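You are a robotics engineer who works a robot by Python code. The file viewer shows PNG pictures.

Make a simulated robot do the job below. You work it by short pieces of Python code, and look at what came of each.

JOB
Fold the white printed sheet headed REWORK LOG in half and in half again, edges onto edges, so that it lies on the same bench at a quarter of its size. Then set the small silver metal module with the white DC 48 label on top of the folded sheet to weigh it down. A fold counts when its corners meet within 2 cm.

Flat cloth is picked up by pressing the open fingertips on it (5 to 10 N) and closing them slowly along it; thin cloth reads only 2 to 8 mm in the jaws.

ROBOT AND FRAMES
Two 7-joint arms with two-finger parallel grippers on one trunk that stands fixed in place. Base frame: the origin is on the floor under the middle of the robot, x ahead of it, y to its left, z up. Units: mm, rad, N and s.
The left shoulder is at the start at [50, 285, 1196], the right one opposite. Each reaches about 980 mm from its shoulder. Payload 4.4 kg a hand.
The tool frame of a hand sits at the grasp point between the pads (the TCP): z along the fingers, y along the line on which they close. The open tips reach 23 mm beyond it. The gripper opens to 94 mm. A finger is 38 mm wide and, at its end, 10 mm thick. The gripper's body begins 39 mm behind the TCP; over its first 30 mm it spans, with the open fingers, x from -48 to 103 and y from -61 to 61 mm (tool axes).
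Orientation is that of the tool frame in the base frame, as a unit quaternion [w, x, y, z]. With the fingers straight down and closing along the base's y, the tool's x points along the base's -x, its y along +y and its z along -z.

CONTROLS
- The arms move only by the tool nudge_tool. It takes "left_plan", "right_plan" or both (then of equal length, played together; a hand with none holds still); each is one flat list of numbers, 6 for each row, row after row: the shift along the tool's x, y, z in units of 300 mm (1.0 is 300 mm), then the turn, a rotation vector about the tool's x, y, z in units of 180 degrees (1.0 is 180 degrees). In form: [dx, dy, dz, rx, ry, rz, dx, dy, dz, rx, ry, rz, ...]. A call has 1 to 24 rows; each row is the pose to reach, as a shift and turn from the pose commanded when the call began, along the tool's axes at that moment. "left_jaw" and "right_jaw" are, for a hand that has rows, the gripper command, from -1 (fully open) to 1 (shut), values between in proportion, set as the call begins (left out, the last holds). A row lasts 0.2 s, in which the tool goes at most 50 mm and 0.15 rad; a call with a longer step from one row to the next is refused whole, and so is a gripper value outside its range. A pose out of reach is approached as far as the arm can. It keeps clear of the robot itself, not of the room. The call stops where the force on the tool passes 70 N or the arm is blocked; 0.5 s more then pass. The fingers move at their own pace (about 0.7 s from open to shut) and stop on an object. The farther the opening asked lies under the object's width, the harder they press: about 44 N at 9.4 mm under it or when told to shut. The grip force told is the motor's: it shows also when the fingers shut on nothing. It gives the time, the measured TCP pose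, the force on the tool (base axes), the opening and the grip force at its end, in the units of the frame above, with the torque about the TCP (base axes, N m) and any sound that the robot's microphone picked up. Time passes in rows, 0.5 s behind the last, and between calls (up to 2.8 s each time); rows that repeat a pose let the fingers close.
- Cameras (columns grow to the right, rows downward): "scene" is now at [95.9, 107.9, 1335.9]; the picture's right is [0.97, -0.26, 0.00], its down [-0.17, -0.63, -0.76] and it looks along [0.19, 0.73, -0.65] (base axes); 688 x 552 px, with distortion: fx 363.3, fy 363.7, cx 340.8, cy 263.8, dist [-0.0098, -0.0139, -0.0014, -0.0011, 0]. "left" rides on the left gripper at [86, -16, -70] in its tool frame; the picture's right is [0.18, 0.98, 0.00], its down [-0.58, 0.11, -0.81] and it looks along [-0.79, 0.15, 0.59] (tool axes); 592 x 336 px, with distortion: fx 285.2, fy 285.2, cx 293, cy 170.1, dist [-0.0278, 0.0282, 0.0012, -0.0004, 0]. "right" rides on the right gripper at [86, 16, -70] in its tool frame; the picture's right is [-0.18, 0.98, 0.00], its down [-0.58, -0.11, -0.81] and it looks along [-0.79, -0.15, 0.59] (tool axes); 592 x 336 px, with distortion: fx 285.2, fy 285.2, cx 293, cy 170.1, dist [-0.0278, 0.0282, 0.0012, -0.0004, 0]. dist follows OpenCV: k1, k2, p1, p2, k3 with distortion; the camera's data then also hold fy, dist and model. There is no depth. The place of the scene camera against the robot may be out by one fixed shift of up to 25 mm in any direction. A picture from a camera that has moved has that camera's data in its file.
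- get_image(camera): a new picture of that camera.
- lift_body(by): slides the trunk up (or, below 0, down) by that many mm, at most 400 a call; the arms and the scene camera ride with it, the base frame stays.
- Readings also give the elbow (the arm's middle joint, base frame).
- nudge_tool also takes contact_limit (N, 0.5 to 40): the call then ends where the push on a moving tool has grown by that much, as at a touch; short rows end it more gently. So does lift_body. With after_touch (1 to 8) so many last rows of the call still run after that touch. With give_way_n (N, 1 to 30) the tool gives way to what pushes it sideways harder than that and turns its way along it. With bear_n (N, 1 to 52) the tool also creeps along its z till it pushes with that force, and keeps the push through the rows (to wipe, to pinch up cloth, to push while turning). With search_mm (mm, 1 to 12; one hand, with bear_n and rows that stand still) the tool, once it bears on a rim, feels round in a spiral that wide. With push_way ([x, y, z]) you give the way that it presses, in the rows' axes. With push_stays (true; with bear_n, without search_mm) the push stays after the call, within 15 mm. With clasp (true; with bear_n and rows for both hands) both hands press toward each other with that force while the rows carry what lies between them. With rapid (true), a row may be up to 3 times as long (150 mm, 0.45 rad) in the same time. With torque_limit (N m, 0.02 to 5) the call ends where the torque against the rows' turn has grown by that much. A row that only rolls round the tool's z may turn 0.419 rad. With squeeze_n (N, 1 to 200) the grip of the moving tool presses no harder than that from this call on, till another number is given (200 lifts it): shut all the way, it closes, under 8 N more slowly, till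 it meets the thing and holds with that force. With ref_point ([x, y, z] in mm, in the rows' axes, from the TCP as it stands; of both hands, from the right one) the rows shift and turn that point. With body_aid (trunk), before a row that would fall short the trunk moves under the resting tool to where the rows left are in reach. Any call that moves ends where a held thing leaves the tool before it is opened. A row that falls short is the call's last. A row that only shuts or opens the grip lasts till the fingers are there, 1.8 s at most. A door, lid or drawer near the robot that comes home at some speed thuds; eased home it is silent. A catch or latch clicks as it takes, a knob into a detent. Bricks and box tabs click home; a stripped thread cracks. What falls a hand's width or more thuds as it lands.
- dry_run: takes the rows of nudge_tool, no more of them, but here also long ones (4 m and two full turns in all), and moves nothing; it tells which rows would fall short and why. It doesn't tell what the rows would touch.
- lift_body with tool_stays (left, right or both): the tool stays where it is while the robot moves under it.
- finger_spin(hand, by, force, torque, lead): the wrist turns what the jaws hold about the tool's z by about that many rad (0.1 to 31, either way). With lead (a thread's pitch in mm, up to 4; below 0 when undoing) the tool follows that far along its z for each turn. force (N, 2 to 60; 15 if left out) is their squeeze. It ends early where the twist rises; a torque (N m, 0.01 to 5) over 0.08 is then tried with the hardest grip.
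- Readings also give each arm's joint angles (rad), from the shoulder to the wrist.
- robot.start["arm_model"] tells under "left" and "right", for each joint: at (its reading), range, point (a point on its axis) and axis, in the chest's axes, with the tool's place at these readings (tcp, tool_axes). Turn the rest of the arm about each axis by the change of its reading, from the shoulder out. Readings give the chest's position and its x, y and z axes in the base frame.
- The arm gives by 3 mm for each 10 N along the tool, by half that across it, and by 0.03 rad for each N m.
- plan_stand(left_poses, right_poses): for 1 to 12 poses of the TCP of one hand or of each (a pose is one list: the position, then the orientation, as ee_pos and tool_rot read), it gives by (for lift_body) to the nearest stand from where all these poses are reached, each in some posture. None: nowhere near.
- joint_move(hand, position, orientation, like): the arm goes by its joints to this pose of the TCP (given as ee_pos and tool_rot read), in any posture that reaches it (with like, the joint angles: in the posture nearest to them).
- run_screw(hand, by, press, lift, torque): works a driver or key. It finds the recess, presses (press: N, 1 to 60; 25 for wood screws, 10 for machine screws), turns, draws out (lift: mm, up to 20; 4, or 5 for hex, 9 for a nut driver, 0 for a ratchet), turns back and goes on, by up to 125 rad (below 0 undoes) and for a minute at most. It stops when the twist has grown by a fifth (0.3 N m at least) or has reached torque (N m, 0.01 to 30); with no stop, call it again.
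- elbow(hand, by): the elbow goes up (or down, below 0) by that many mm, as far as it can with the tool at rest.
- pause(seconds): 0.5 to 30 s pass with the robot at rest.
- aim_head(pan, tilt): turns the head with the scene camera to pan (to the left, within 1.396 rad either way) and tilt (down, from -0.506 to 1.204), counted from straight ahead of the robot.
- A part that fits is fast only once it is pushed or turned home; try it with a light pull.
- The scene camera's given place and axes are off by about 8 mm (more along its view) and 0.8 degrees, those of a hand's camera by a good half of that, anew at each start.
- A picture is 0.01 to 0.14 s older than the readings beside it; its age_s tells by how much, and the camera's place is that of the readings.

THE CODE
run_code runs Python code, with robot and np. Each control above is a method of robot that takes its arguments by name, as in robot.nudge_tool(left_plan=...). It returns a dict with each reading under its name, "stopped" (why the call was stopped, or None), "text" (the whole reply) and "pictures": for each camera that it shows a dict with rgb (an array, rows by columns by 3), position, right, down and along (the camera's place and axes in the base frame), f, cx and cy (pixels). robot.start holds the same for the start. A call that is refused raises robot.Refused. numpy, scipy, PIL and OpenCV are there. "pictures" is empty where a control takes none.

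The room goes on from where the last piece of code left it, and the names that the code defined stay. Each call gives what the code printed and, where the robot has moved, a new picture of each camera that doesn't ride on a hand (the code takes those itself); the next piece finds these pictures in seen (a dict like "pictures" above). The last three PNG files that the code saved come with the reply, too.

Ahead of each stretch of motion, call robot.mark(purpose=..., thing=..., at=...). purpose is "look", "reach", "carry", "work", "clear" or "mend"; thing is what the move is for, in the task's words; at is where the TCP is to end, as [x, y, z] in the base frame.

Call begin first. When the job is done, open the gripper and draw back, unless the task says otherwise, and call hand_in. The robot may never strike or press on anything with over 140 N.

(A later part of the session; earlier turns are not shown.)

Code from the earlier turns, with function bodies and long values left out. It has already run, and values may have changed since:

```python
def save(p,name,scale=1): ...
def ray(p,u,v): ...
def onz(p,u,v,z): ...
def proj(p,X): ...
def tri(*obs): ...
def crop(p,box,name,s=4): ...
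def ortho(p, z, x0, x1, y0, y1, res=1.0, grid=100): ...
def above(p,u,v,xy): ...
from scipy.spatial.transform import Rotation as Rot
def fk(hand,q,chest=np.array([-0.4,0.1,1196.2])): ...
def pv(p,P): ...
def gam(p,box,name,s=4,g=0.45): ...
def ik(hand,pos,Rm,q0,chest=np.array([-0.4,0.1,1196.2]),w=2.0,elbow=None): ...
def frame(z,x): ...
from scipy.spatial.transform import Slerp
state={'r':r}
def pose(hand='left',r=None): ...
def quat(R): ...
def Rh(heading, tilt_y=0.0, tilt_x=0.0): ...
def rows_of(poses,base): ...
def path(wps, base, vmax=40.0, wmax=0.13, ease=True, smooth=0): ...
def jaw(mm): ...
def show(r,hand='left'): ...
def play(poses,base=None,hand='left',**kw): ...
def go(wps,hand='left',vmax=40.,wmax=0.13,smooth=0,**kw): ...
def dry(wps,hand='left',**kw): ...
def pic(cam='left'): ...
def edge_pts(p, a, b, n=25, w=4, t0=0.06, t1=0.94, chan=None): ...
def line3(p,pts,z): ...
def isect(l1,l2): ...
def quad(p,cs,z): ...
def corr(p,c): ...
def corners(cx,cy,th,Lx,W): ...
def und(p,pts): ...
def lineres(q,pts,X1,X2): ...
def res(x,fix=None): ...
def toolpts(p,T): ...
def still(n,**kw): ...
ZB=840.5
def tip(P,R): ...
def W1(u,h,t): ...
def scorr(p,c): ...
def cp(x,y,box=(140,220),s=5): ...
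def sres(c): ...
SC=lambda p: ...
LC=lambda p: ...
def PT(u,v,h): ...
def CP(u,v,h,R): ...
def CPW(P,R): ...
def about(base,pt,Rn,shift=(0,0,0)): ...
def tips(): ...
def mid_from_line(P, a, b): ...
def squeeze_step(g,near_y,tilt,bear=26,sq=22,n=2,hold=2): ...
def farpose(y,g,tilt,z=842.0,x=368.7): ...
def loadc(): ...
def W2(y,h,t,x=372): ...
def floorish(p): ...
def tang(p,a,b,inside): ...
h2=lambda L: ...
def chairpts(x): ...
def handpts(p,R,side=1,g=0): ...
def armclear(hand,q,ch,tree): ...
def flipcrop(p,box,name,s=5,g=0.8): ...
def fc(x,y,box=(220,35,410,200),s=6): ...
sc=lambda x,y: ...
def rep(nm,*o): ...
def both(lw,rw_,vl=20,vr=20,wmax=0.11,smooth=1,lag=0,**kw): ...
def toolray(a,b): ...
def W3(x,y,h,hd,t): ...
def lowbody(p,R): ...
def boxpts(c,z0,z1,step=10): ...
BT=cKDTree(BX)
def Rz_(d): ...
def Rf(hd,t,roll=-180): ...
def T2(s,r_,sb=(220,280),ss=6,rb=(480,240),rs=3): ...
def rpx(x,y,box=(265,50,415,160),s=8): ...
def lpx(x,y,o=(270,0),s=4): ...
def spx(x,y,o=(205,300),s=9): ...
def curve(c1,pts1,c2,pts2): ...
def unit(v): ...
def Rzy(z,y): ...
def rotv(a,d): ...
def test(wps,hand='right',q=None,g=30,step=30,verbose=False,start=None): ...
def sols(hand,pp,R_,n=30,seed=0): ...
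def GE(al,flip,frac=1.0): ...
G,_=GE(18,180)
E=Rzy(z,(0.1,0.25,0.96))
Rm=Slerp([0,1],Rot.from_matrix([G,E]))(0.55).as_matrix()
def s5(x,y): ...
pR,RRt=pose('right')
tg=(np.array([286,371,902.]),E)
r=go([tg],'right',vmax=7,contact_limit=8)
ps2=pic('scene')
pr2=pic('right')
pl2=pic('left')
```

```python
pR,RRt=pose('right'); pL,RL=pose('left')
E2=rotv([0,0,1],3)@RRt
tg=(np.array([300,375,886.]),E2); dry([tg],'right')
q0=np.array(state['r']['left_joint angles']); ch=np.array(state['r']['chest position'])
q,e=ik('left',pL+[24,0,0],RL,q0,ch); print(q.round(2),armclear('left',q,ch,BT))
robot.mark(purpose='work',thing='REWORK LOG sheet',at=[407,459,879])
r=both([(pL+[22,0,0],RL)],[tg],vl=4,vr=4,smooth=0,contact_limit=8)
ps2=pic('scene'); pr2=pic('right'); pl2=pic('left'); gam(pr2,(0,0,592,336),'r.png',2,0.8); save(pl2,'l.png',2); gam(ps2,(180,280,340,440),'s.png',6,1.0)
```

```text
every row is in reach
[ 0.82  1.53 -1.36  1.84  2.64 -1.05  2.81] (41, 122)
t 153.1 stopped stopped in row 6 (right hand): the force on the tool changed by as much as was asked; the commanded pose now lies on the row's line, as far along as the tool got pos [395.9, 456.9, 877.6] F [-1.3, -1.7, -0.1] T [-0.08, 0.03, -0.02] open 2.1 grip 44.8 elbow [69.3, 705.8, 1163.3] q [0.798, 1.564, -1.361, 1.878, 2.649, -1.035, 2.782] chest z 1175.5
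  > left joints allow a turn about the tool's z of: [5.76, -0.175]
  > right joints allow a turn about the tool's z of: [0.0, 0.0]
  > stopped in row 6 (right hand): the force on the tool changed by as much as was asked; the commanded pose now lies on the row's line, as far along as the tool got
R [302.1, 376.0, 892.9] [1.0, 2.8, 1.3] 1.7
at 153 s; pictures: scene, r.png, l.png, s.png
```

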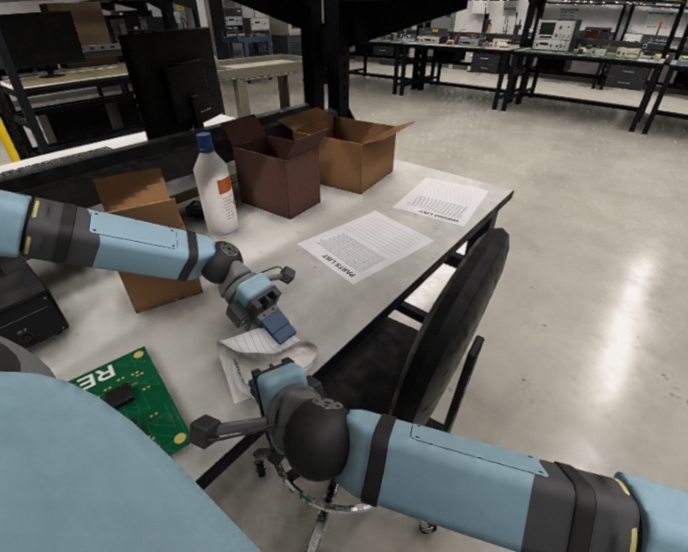

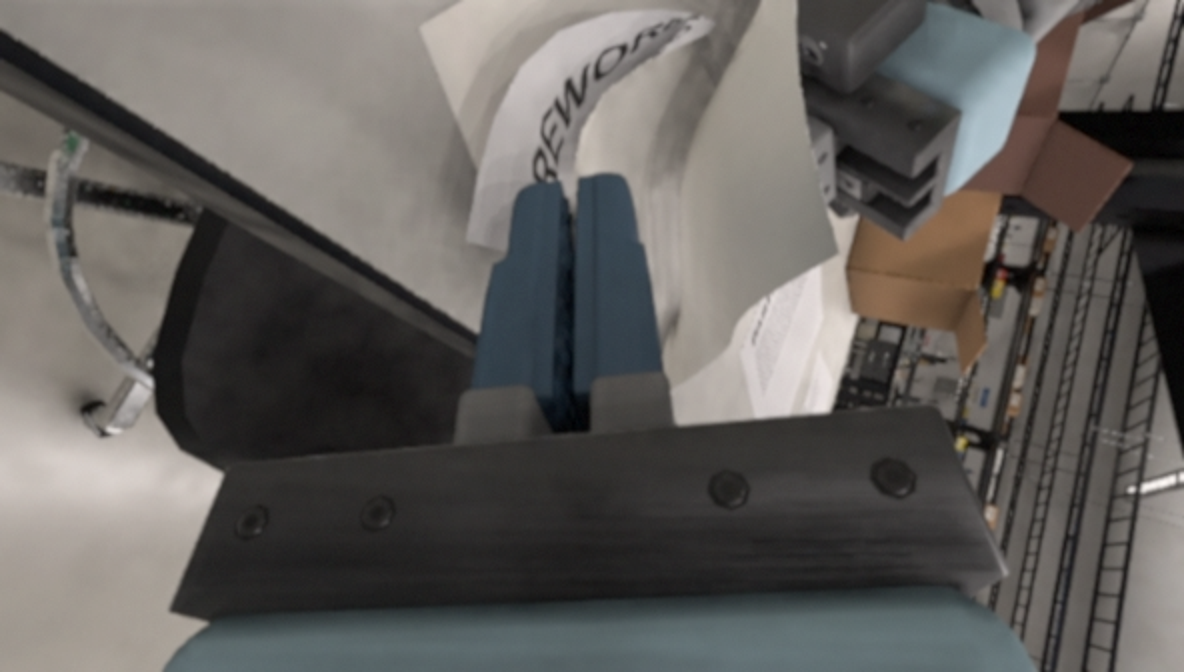

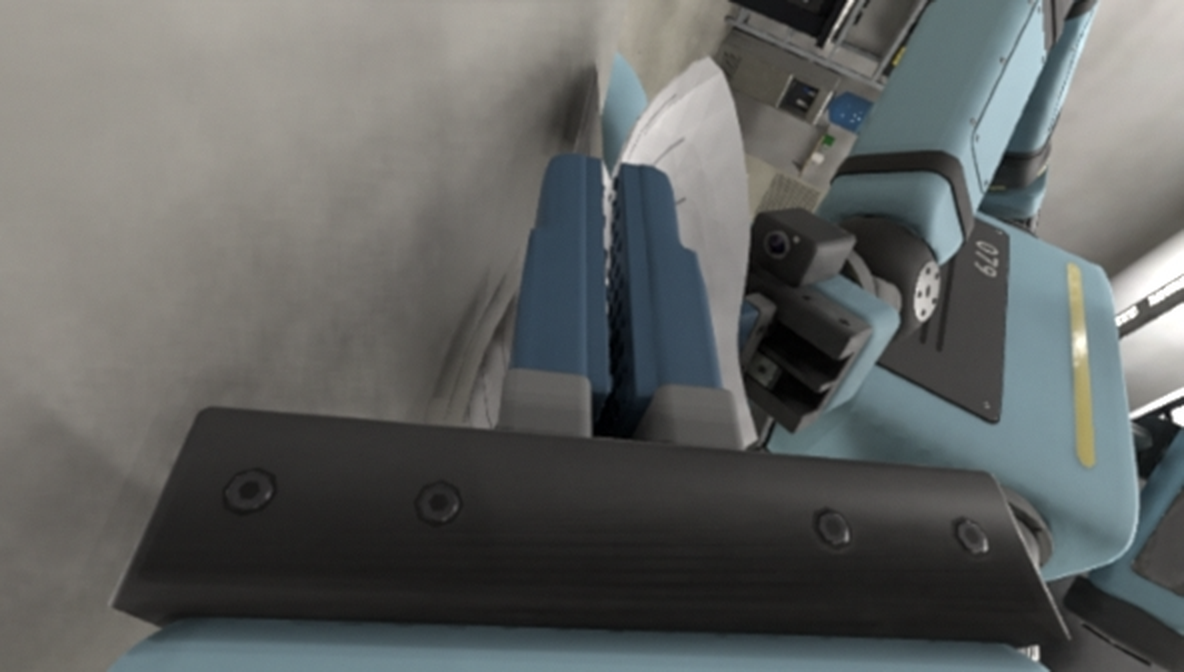

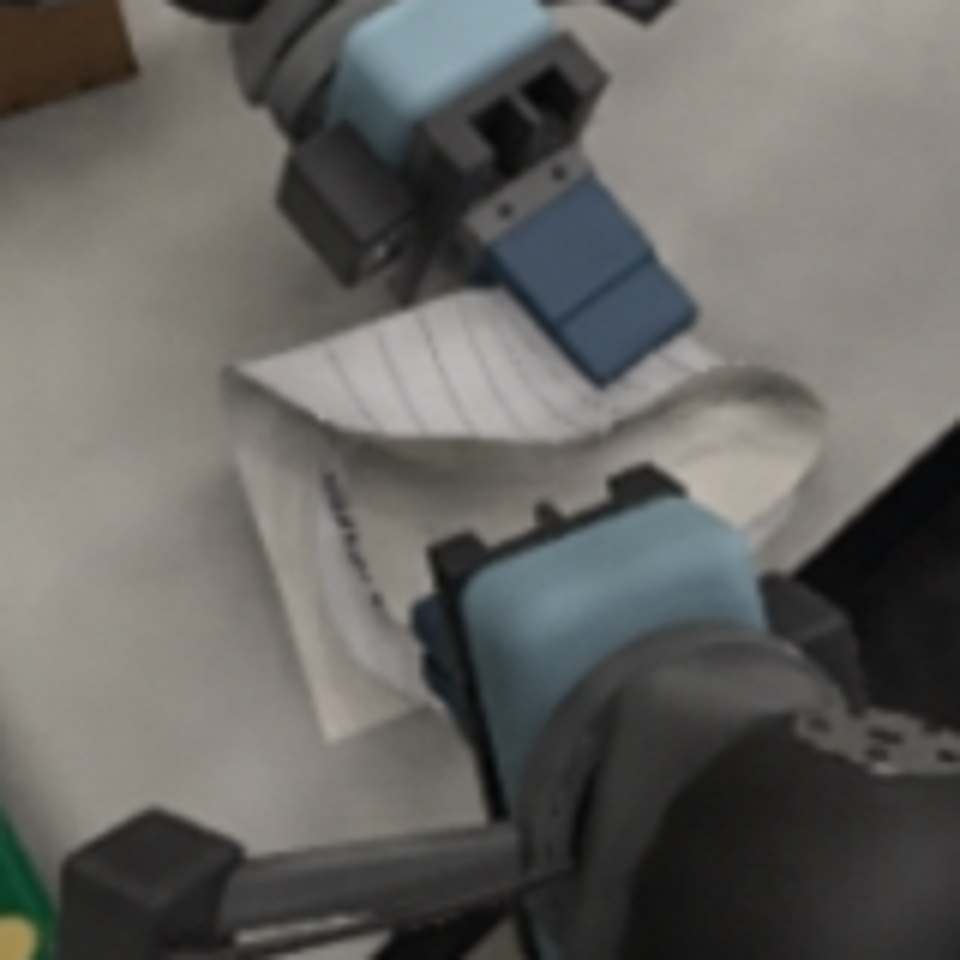

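```python
pR,RRt=pose('right'); pL,RL=pose('left')
tg=(np.array([302,377,878.]),RRt); dry([tg],'right')
robot.mark(purpose='work',thing='REWORK LOG sheet',at=[413,457,878])
r=both([(np.array([413,457.5,878.]),Rf(0,62))],[tg],vl=4,vr=4,smooth=0,contact_limit=8)
ps2=pic('scene'); pr2=pic('right'); pl2=pic('left'); gam(pr2,(0,0,592,336),'r.png',2,0.8); save(pl2,'l.png',2); gam(ps2,(190,275,350,435),'s.png',6,1.0)
```

```text
right hand would fall short: row 1 (row 1: joint 5 at its end (1 is at the shoulder); short by 15.0 mm and 0.0 rad; another posture of the arm reaches the last pose; with body_aid the robot looks for a place from which the rows are in reach)
t 153.8 stopped None pos [397.7, 457.7, 879.8] F [-6.3, -3.7, -1.7] T [-0.06, -0.02, -0.05] open 2.1 grip 44.3 elbow [71.6, 707.3, 1159.7] q [0.799, 1.559, -1.356, 1.871, 2.649, -1.038, 2.791] chest z 1175.5
  > right hand out of reach, approached as far as the arm can: row 2 (row 2: joint 5 at its end (1 is at the shoulder); short by 6.0 mm and 0.0 rad)
  > left joints allow a turn about the tool's z of: [5.76, -0.175]
  > right joints allow a turn about the tool's z of: [0.0, 0.0]
R [302.2, 376.2, 892.9] [5.9, 3.7, 2.4] 2.1
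at 154 s; pictures: scene, r.png, l.png, s.png
```

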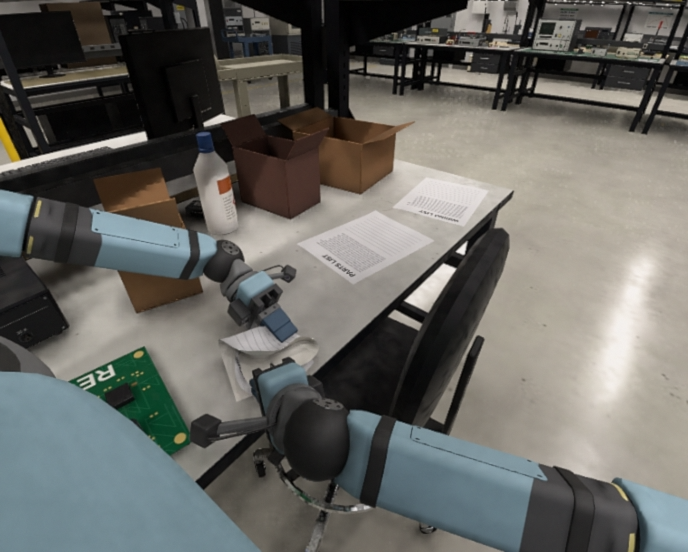

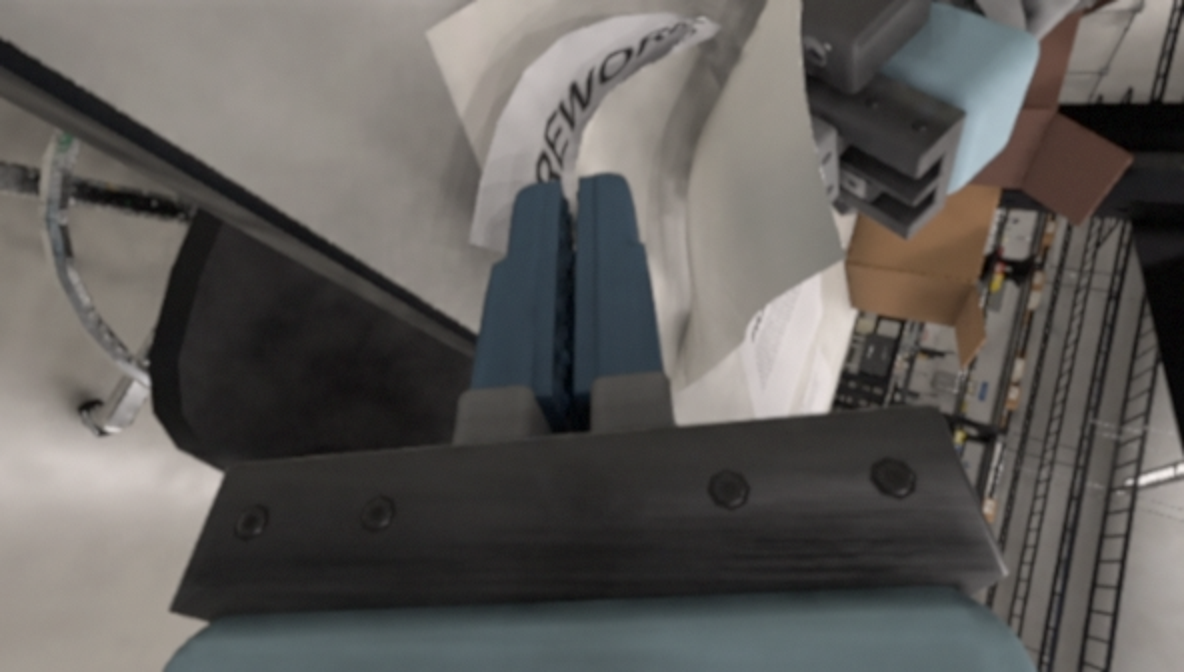

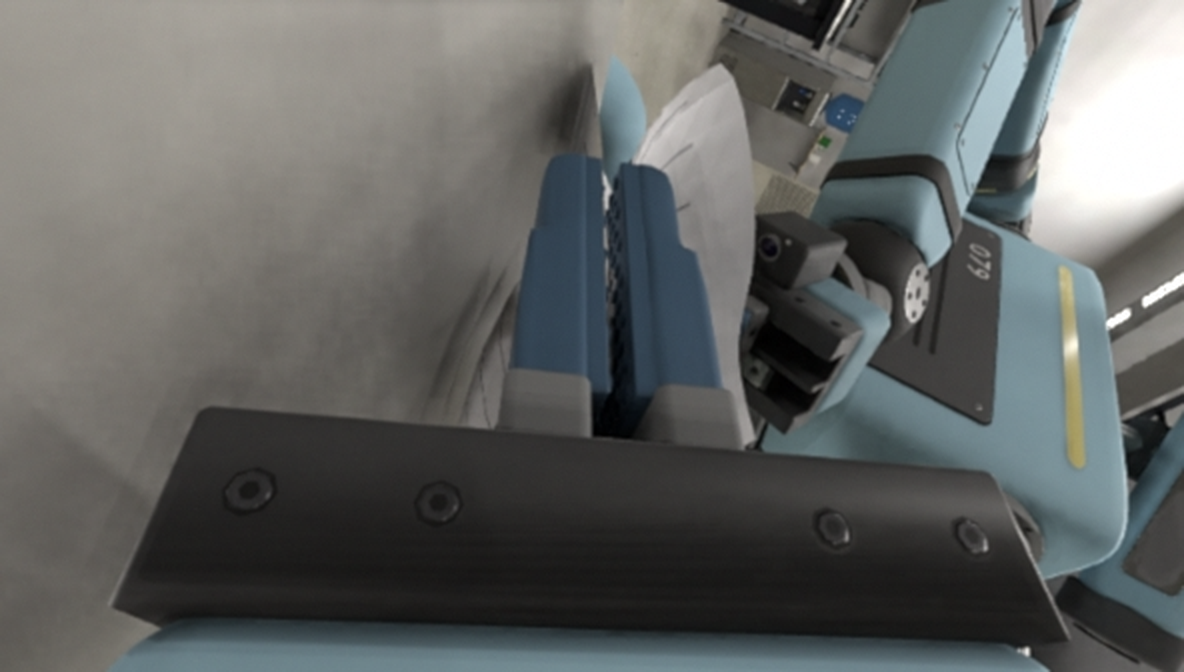

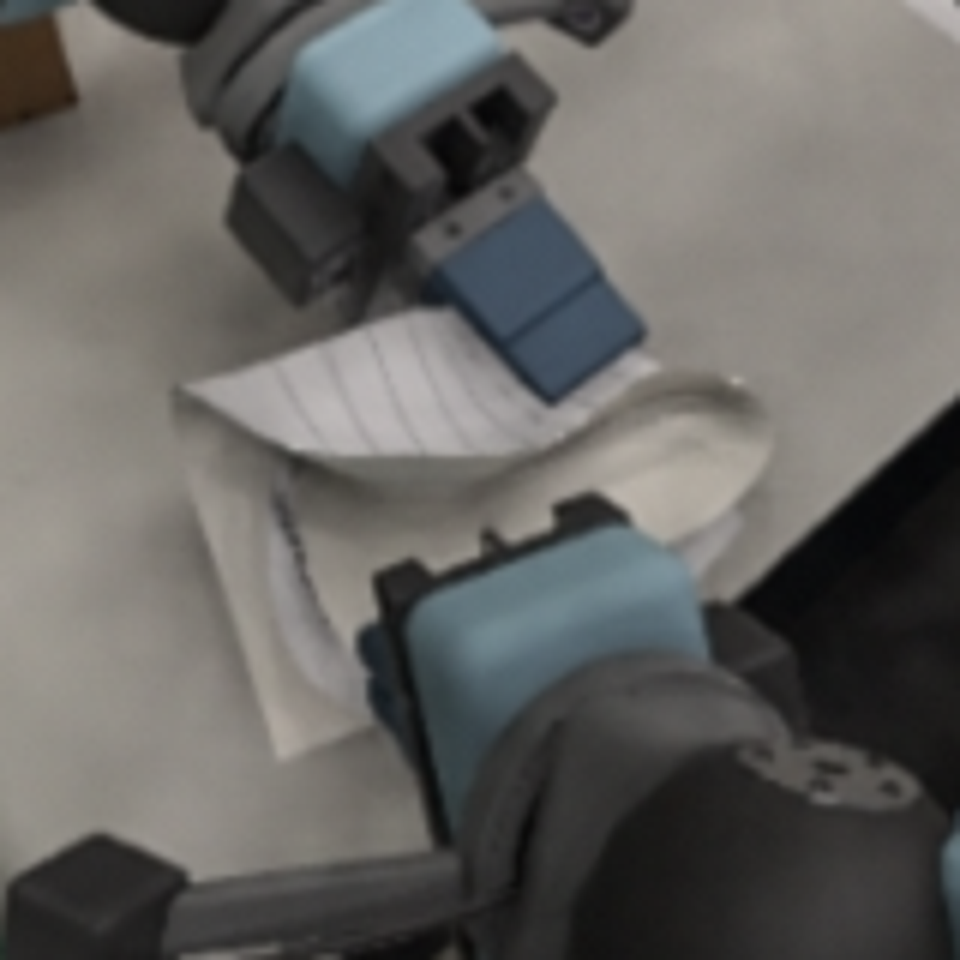

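```python
def Rs(hd,tl):
    z=np.array([np.cos(np.radians(hd))*np.sin(np.radians(tl)),np.sin(np.radians(hd))*np.sin(np.radians(tl)),-np.cos(np.radians(tl))])
    return Rzy(z,(0,0,1))
def cont(x,y,h,R_,pt=(0,-11,23)): return (np.array([x,y,ZB+h])-R_@np.array(pt,float),R_)
def ok(wps,hand='right'):
    d=robot.dry_run(**{hand+'_plan':rows_of(wps,pose(hand))}); print(d['text'][:300]); return d['text'].startswith('every row')
pR,RRt=pose('right'); q0=np.array(state['r']['right_joint angles']); print(q0,RRt.round(2))
for hd,tl in ((76,48),(80,48),(80,55),(76,42)):
    R1=Rs(hd,tl)
    w=[(pR-30*RRt[:,2]+[3,0,3],RRt),cont(360,362,65,R1),cont(412,400,55,R1),cont(412,402,4,R1),cont(350,402,4,R1),cont(295,402,3,R1)]
    print(hd,tl); ok(w); print(test(w,g=0))
```

```text
[ 1.06 -0.3  -1.75  1.59 -2.89  0.78 -0.46] [[-0.95  0.23  0.23]
 [ 0.31  0.42  0.85]
 [ 0.1   0.88 -0.47]]
76 48
right hand would fall short: row 1, 6 (row 1: joint 5 at its end (1 is at the shoulder); short by 31.0 mm and 0.0 rad; the last pose is in reach with the trunk moved by -50.0 mm; with body_aid the robot looks for a place from which the rows are in reach)
(np.float64(7.5), 26, 2, array([ 1.  , -0.38, -1.7 ,  1.48, -2.62,  0.93, -0.85]))
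80 48
right hand would fall short: row 1 (row 1: joint 5 at its end (1 is at the shoulder); short by 31.0 mm and 0.0 rad; another posture of the arm reaches the last pose; with body_aid the robot looks for a place from which the rows are in reach)
(np.float64(7.5), 22, 2, array([ 1.07, -0.38, -1.74,  1.48, -2.53,  0.85, -0.87]))
80 55
right hand would fall short: row 1 (row 1: joint 5 at its end (1 is at the shoulder); short by 31.0 mm and 0.0 rad; another posture of the arm reaches the last pose; with body_aid the robot looks for a place from which the rows are in reach)
(np.float64(7.5), 16, 2, array([ 1.04, -0.34, -1.76,  1.51, -2.68,  0.75, -0.78]))
76 42
right hand would fall short: row 1, 6 (row 1: joint 5 at its end (1 is at the shoulder); short by 31.0 mm and 0.0 rad; no clear posture reaches the last pose from here; it does with the tool turned by [0.052, 0.192, 0.175] rad about the base axes; with body_aid the robot looks for a place from which
(np.float64(9.7), 32, 2, array([ 0.86, -0.38, -1.57,  1.47, -2.6 ,  1.09, -1.06]))
at 154 s; pictures: scene
```

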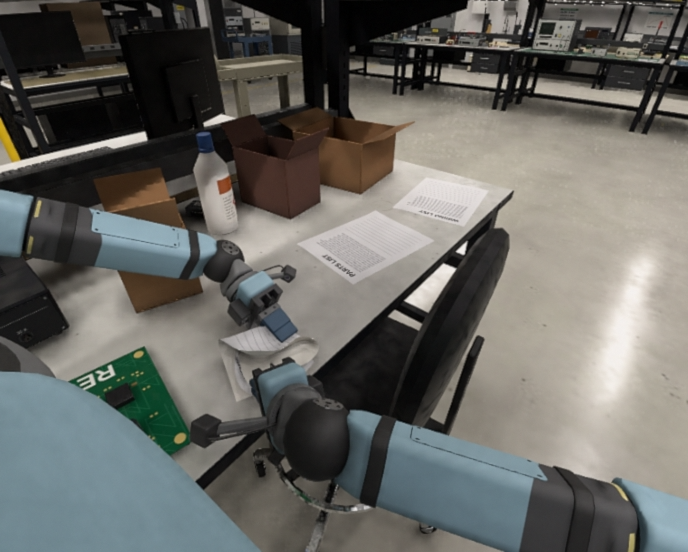

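```python
R1=Rs(80,48)
good=None
for hd,tl,dz in ((78,56,4),(80,54,6),(82,52,8)):
    Ra=Rs(hd,tl)@Rz_(0)
    w=[(pR-30*RRt[:,2]+[3,0,dz],Ra),cont(350,358,68,R1),cont(402,385,62,R1)]
    ps_=path(w,pose('right'),18,0.1,smooth=1)
    if ok(ps_): good=w; print(hd,tl); break
```

```text
every row is in reach
78 56
at 154 s; pictures: scene
```

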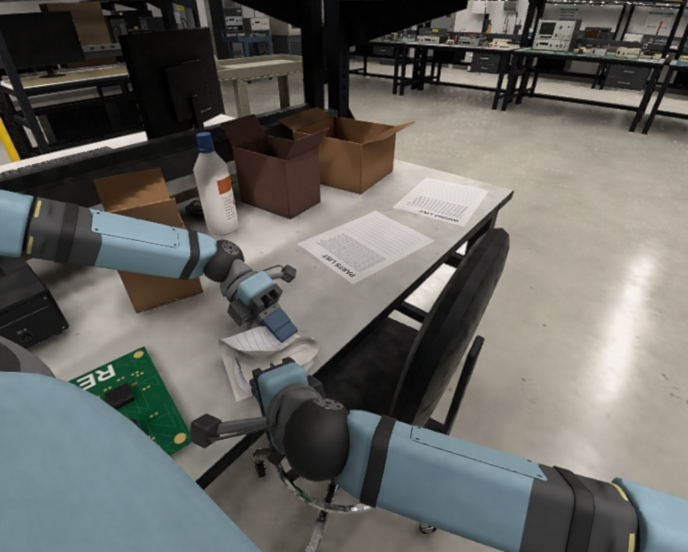

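```python
w=[good[0],cont(335,345,62,R1)]
P=[pose('right')]*2+path(w,pose('right'),18,0.1,smooth=1)
if ok(P):
    robot.mark(purpose='clear',thing='REWORK LOG sheet',at=[float(v) for v in w[-1][0].round()])
    r=play(P,hand='right',right_jaw=jaw(22))
ps2=pic('scene'); pr2=pic('right'); pl2=pic('left'); gam(pr2,(0,0,592,336),'r.png',2,0.8); save(pl2,'l.png',2); gam(ps2,(190,275,350,435),'s.png',6,1.0)
```

```text
every row is in reach
t 157.0 stopped None pos [333.4, 335.6, 925.5] F [0.5, 1.1, -0.3] T [-0.03, 0.01, 0.02] open 21.8 grip 0.1 elbow [439.5, -162.5, 1075.5] q [1.326, -0.251, -1.747, 1.658, -2.372, 0.803, -0.771] chest z 1176.0
  > right joints allow a turn about the tool's z of: [1.92, -2.793]
at 157 s; pictures: scene, r.png, l.png, s.png
```

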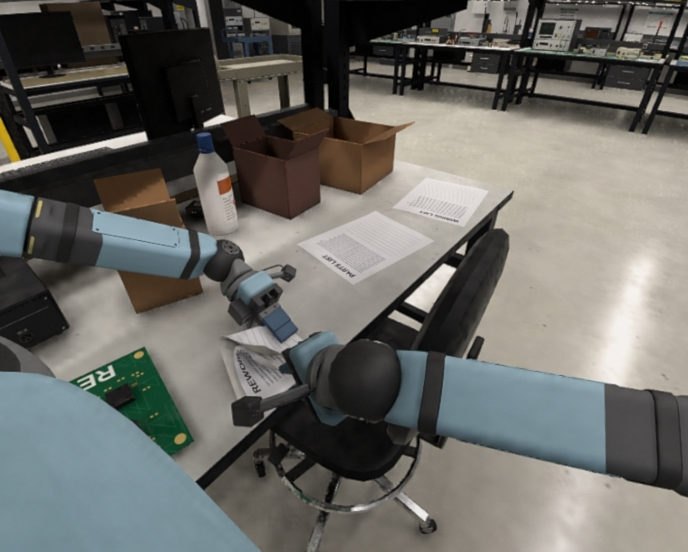

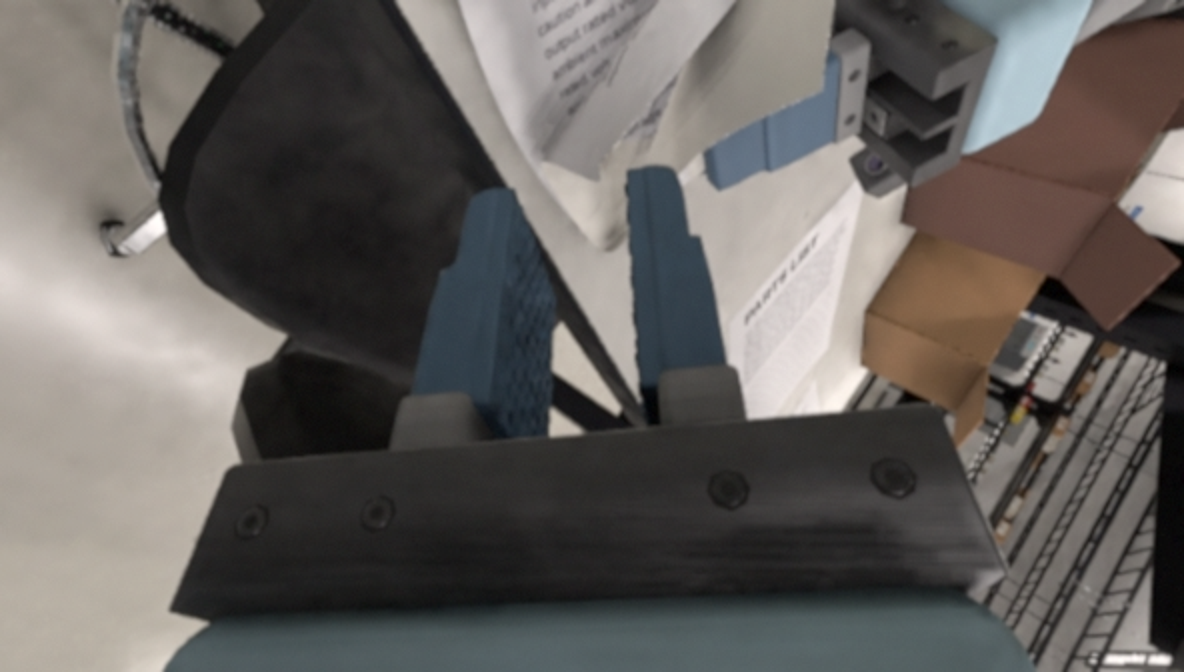

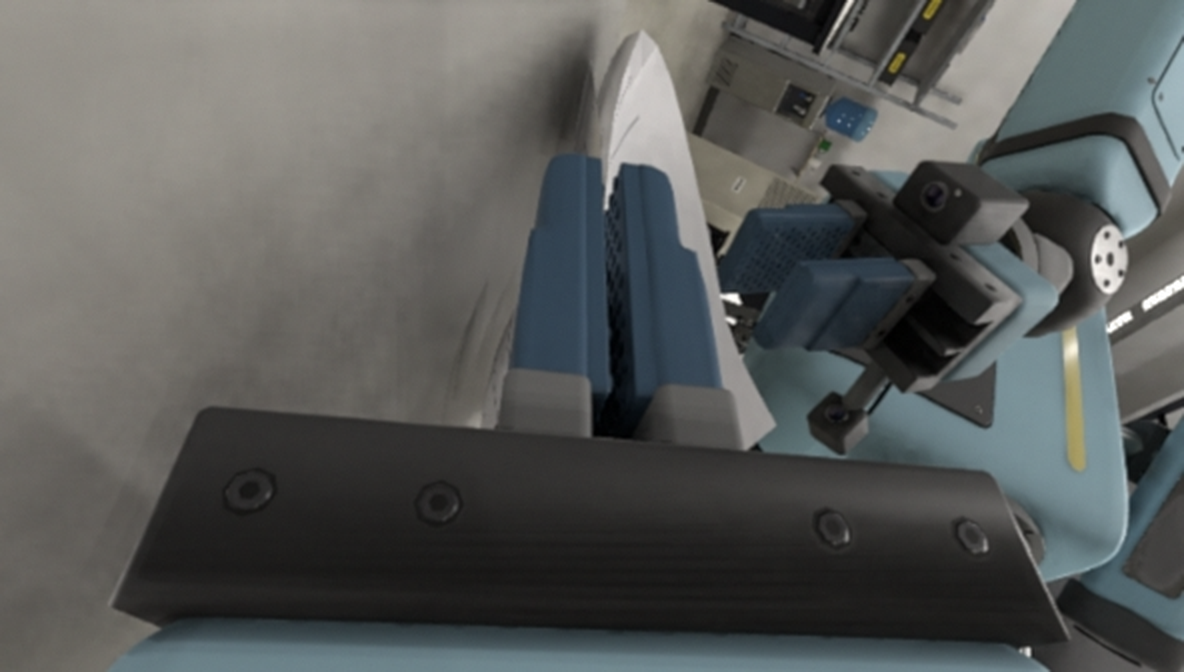

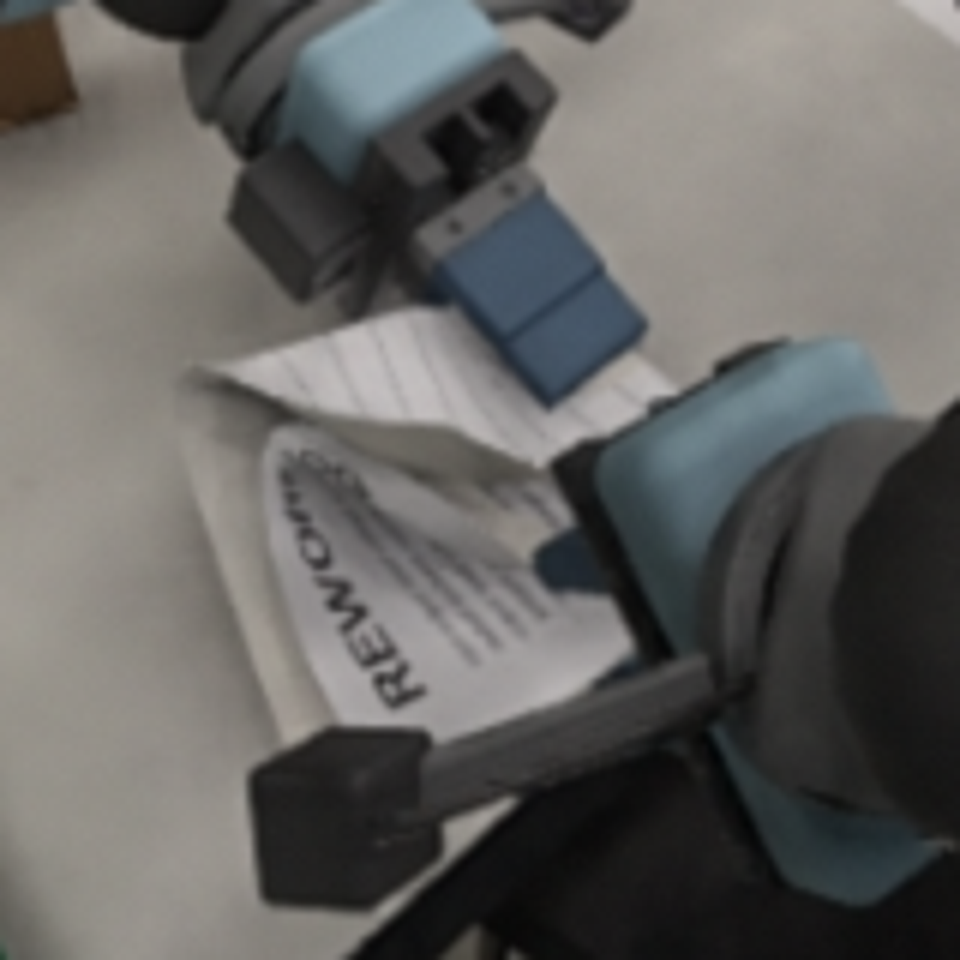

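```python
def s6(x,y,o=(190,275)): return (o[0]+x/6-.5,o[1]+y/6-.5)
print('A corner',tri((SC(ps2),*s6(440,425)),(pr2,412,42),(LC(pl2),387,212)))
print('A corner LR',tri((pr2,412,42),(LC(pl2),387,212)))
print('hinge',tri((pr2,305,124),(LC(pl2),320,15)))
print('B corner?',tri((SC(ps2),*s6(535,572)),(pr2,300,90)))
print('A free edge'); curve(pr2,[(395,52),(375,62),(355,72),(340,86)],LC(pl2),[(387,212),(365,170),(355,125),(345,70),(335,35),(320,15)])
gam(pr2,(220,0,440,140),'r.png',6,1.5); gam(ps2,(215,310,305,410),'s.png',11,1.3); gam(pl2,(270,0,420,240),'l.png',4,1.2)
```

```text
A corner (array([326.99, 401.96, 938.16]), [array([1.4, 0.4]), array([ 6.7, -5.1]), array([-1. , -1.4])])
A corner LR (array([326.71, 400.42, 938.15]), [array([ 4.7, -3.1]), array([-0.6, -2.8])])
hinge (array([422.  , 388.74, 853.13]), [array([-0.2, -0.8]), array([ 1.2, -0.8])])
B corner? (array([318.76, 359.09, 920.14]), [array([3. , 3.8]), array([15.8, -7.1])])
A free edge
   [338. 403. 927.] 0.2 0.4
   [346. 401. 917.] 0.1 0.78
   [351. 395. 909.] 0.2 1.16
   [362. 392. 899.] 0.2 1.63
at 157 s; pictures: r.png, s.png, l.png
```

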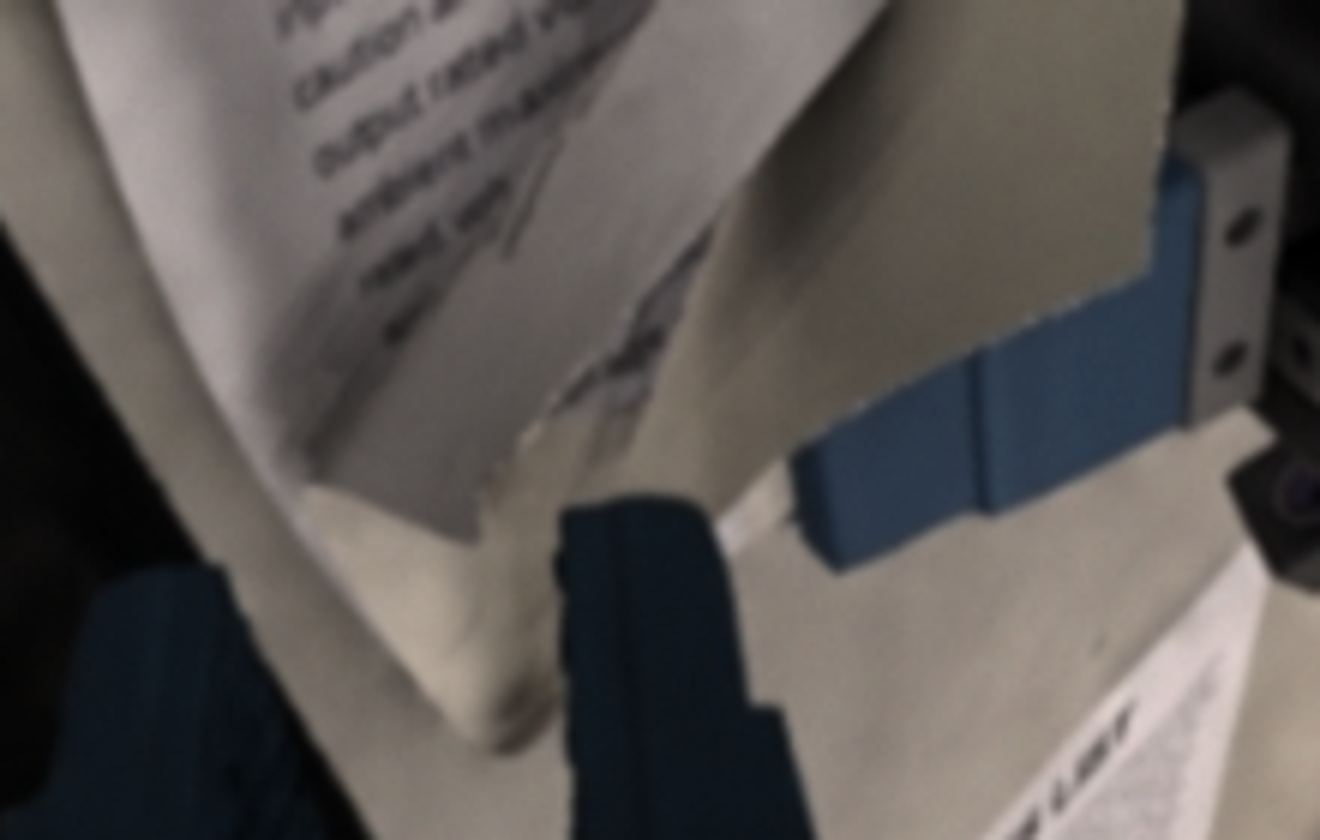

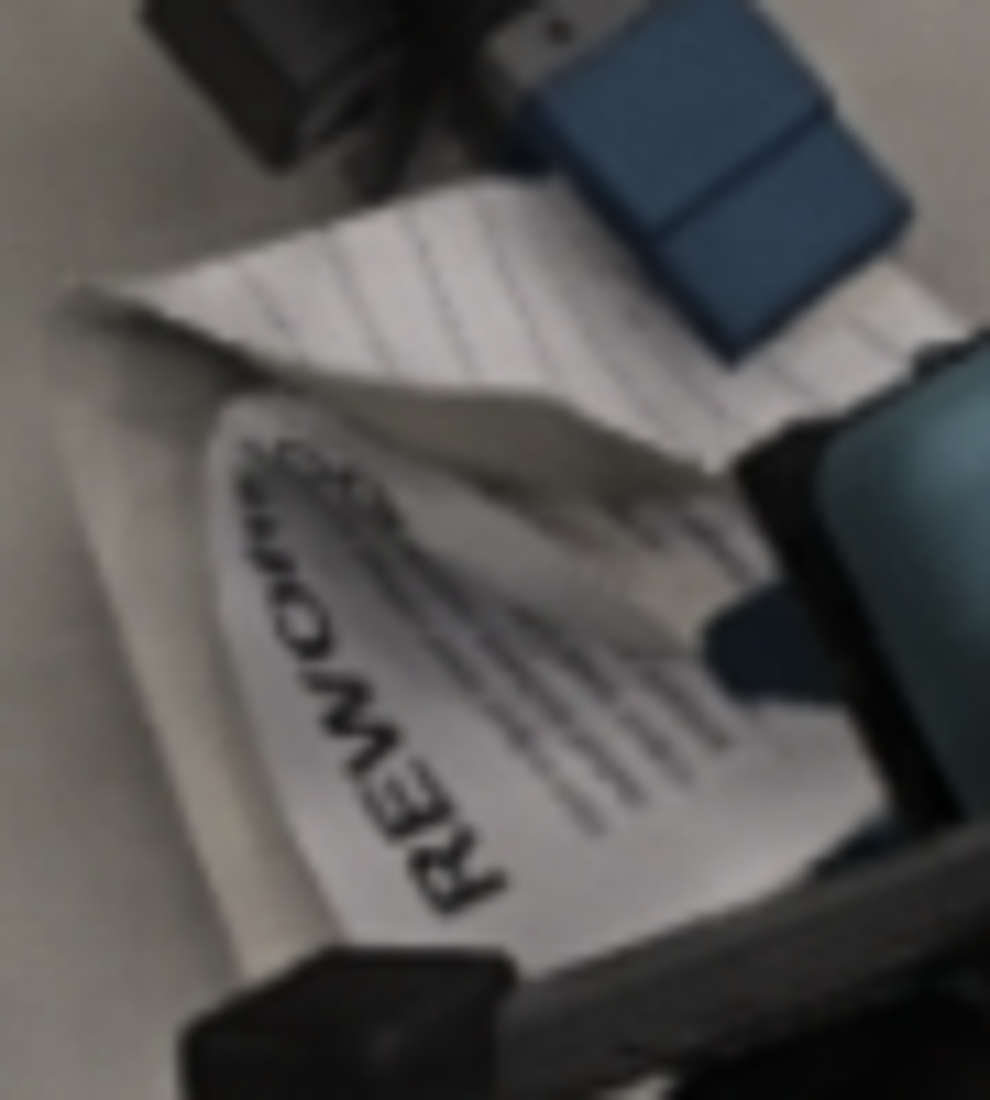

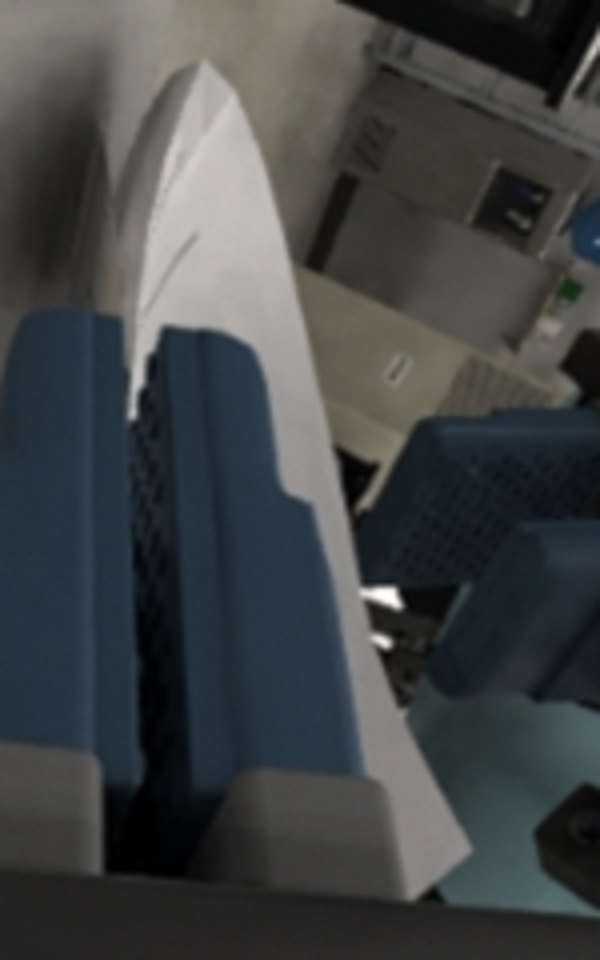

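```python
R1=Rs(79,48)
w=[cont(385,362,62,R1),cont(407,400,48,R1),cont(408,403,34,R1)]
P=path(w,pose('right'),20,0.1,smooth=1)
q0=np.array(state['r']['right_joint angles']); ch=np.array(state['r']['chest position']); print(test(w+[cont(408,403,2,R1)],g=0))
if ok(P+[cont(408,403,0,R1)]):
    robot.mark(purpose='work',thing='REWORK LOG sheet',at=[float(v) for v in cont(408,403,3,R1)[0].round()])
    r=play(P,hand='right',right_jaw=1)
    r=go([cont(408,403,1,R1)],'right',vmax=4,contact_limit=10); print(r['left_force'])
    pR,RRt=pose('right'); print('contact',(pR+RRt@[0,-11,23]).round(1))
ps2=pic('scene'); pr2=pic('right'); pl2=pic('left'); gam(pr2,(0,0,592,336),'r.png',2,0.8); save(pl2,'l.png',2); gam(ps2,(190,275,350,435),'s.png',6,1.0)
```

```text
(np.float64(0.0), 25, 1, array([ 1.27, -0.37, -1.81,  1.28, -2.24,  0.61, -0.99]))
every row is in reach
t 158.8 stopped None pos [404.5, 393.0, 899.8] F [-0.3, 0.0, 0.4] T [-0.04, -0.02, 0.01] open 0.0 grip 34.2 elbow [422.1, -116.7, 1079.9] q [1.33, -0.367, -1.784, 1.314, -2.183, 0.634, -0.995] chest z 1177.2
  > right joints allow a turn about the tool's z of: [1.396, -2.094]
t 161.1 stopped stopped in row 9 (right hand): the force on the tool changed by as much as was asked; the commanded pose now lies on the row's line, as far along as the tool got pos [406.3, 392.8, 874.2] F [-0.3, -0.1, 1.9] T [0.02, 0.01, 0.02] open 0.0 grip 34.2 elbow [415.6, -115.5, 1068.3] q [1.288, -0.368, -1.808, 1.29, -2.224, 0.611, -0.983] chest z 1177.1
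  > right joints allow a turn about the tool's z of: [1.222, -2.094]
  > stopped in row 9 (right hand): the force on the tool changed by as much as was asked; the commanded pose now lies on the row's line, as far along as the tool got
[-0.6, -0.6, -2.4]
contact [408.2 402.3 850.6]
at 161 s; pictures: scene, r.png, l.png, s.png
```

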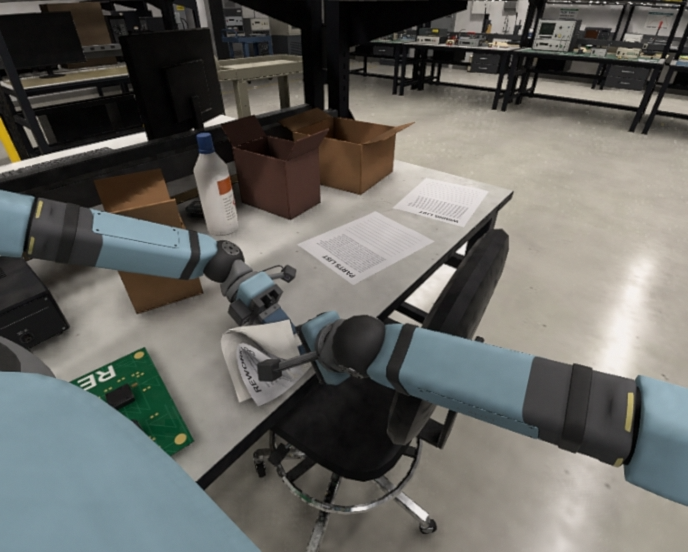

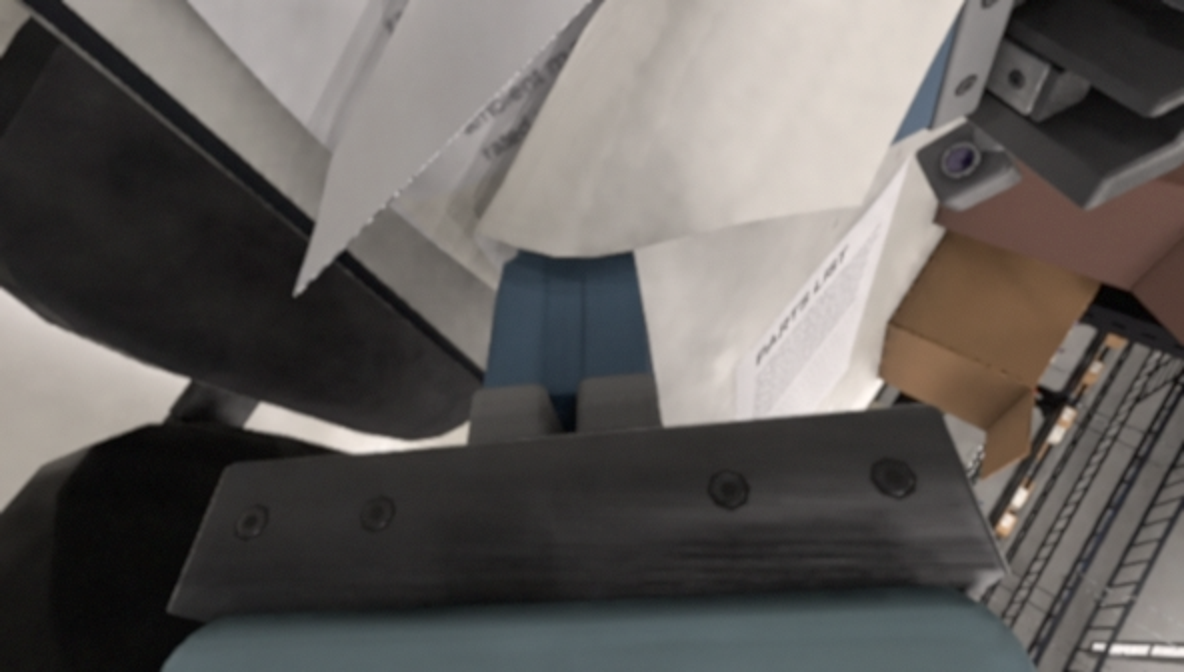

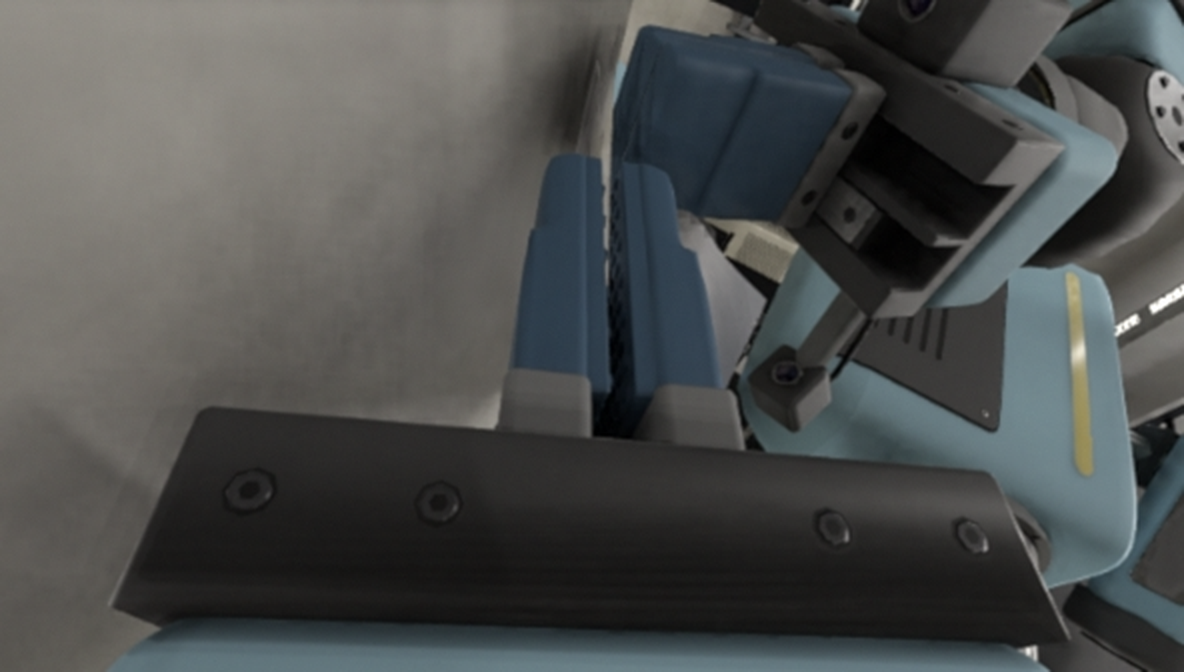

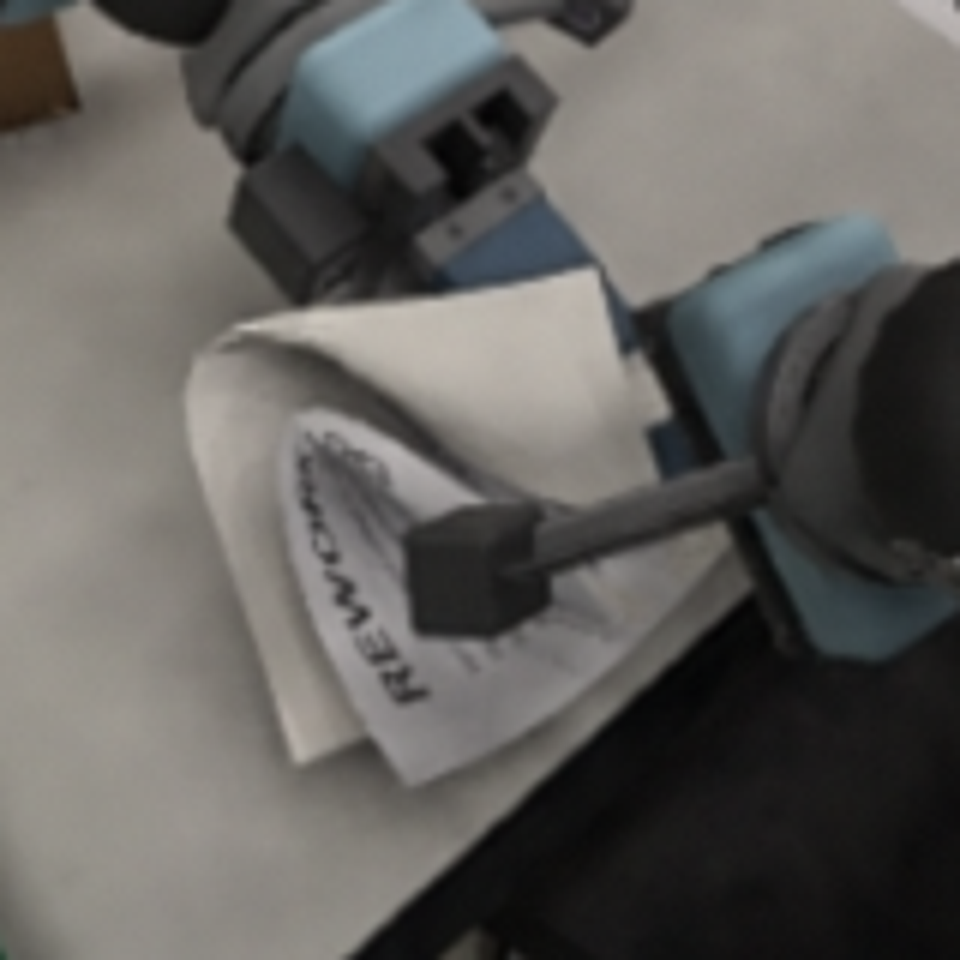

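```python
w=[cont(385,403,11,R1),cont(363,403,10,R1)]
if ok(w):
    robot.mark(purpose='work',thing='REWORK LOG sheet',at=[float(v) for v in w[-1][0].round()])
    r=go(w,'right',vmax=6,contact_limit=14); print(r['left_force'])
    pR,RRt=pose('right'); print('contact',(pR+RRt@[0,-11,23]).round(1))
ps2=pic('scene'); pr2=pic('right'); pl2=pic('left'); gam(pr2,(0,0,592,336),'r.png',2,0.8); save(pl2,'l.png',2); gam(ps2,(190,275,350,435),'s.png',6,1.0)
```

```text
every row is in reach
t 163.5 stopped stopped in row 8 (right hand): the force on the tool changed by as much as was asked; the commanded pose now lies on the row's line, as far along as the tool got pos [378.7, 393.2, 875.4] F [2.1, 0.5, 0.6] T [0.03, -0.02, -0.02] open 0.0 grip 34.1 elbow [413.6, -114.9, 1057.1] q [1.267, -0.374, -1.801, 1.346, -2.318, 0.665, -0.894] chest z 1177.2
  > right joints allow a turn about the tool's z of: [1.047, -2.269]
  > stopped in row 8 (right hand): the force on the tool changed by as much as was asked; the commanded pose now lies on the row's line, as far along as the tool got
[-0.6, 0.9, 0.4]
contact [380.6 402.7 851.8]
at 163 s; pictures: scene, r.png, l.png, s.png
```

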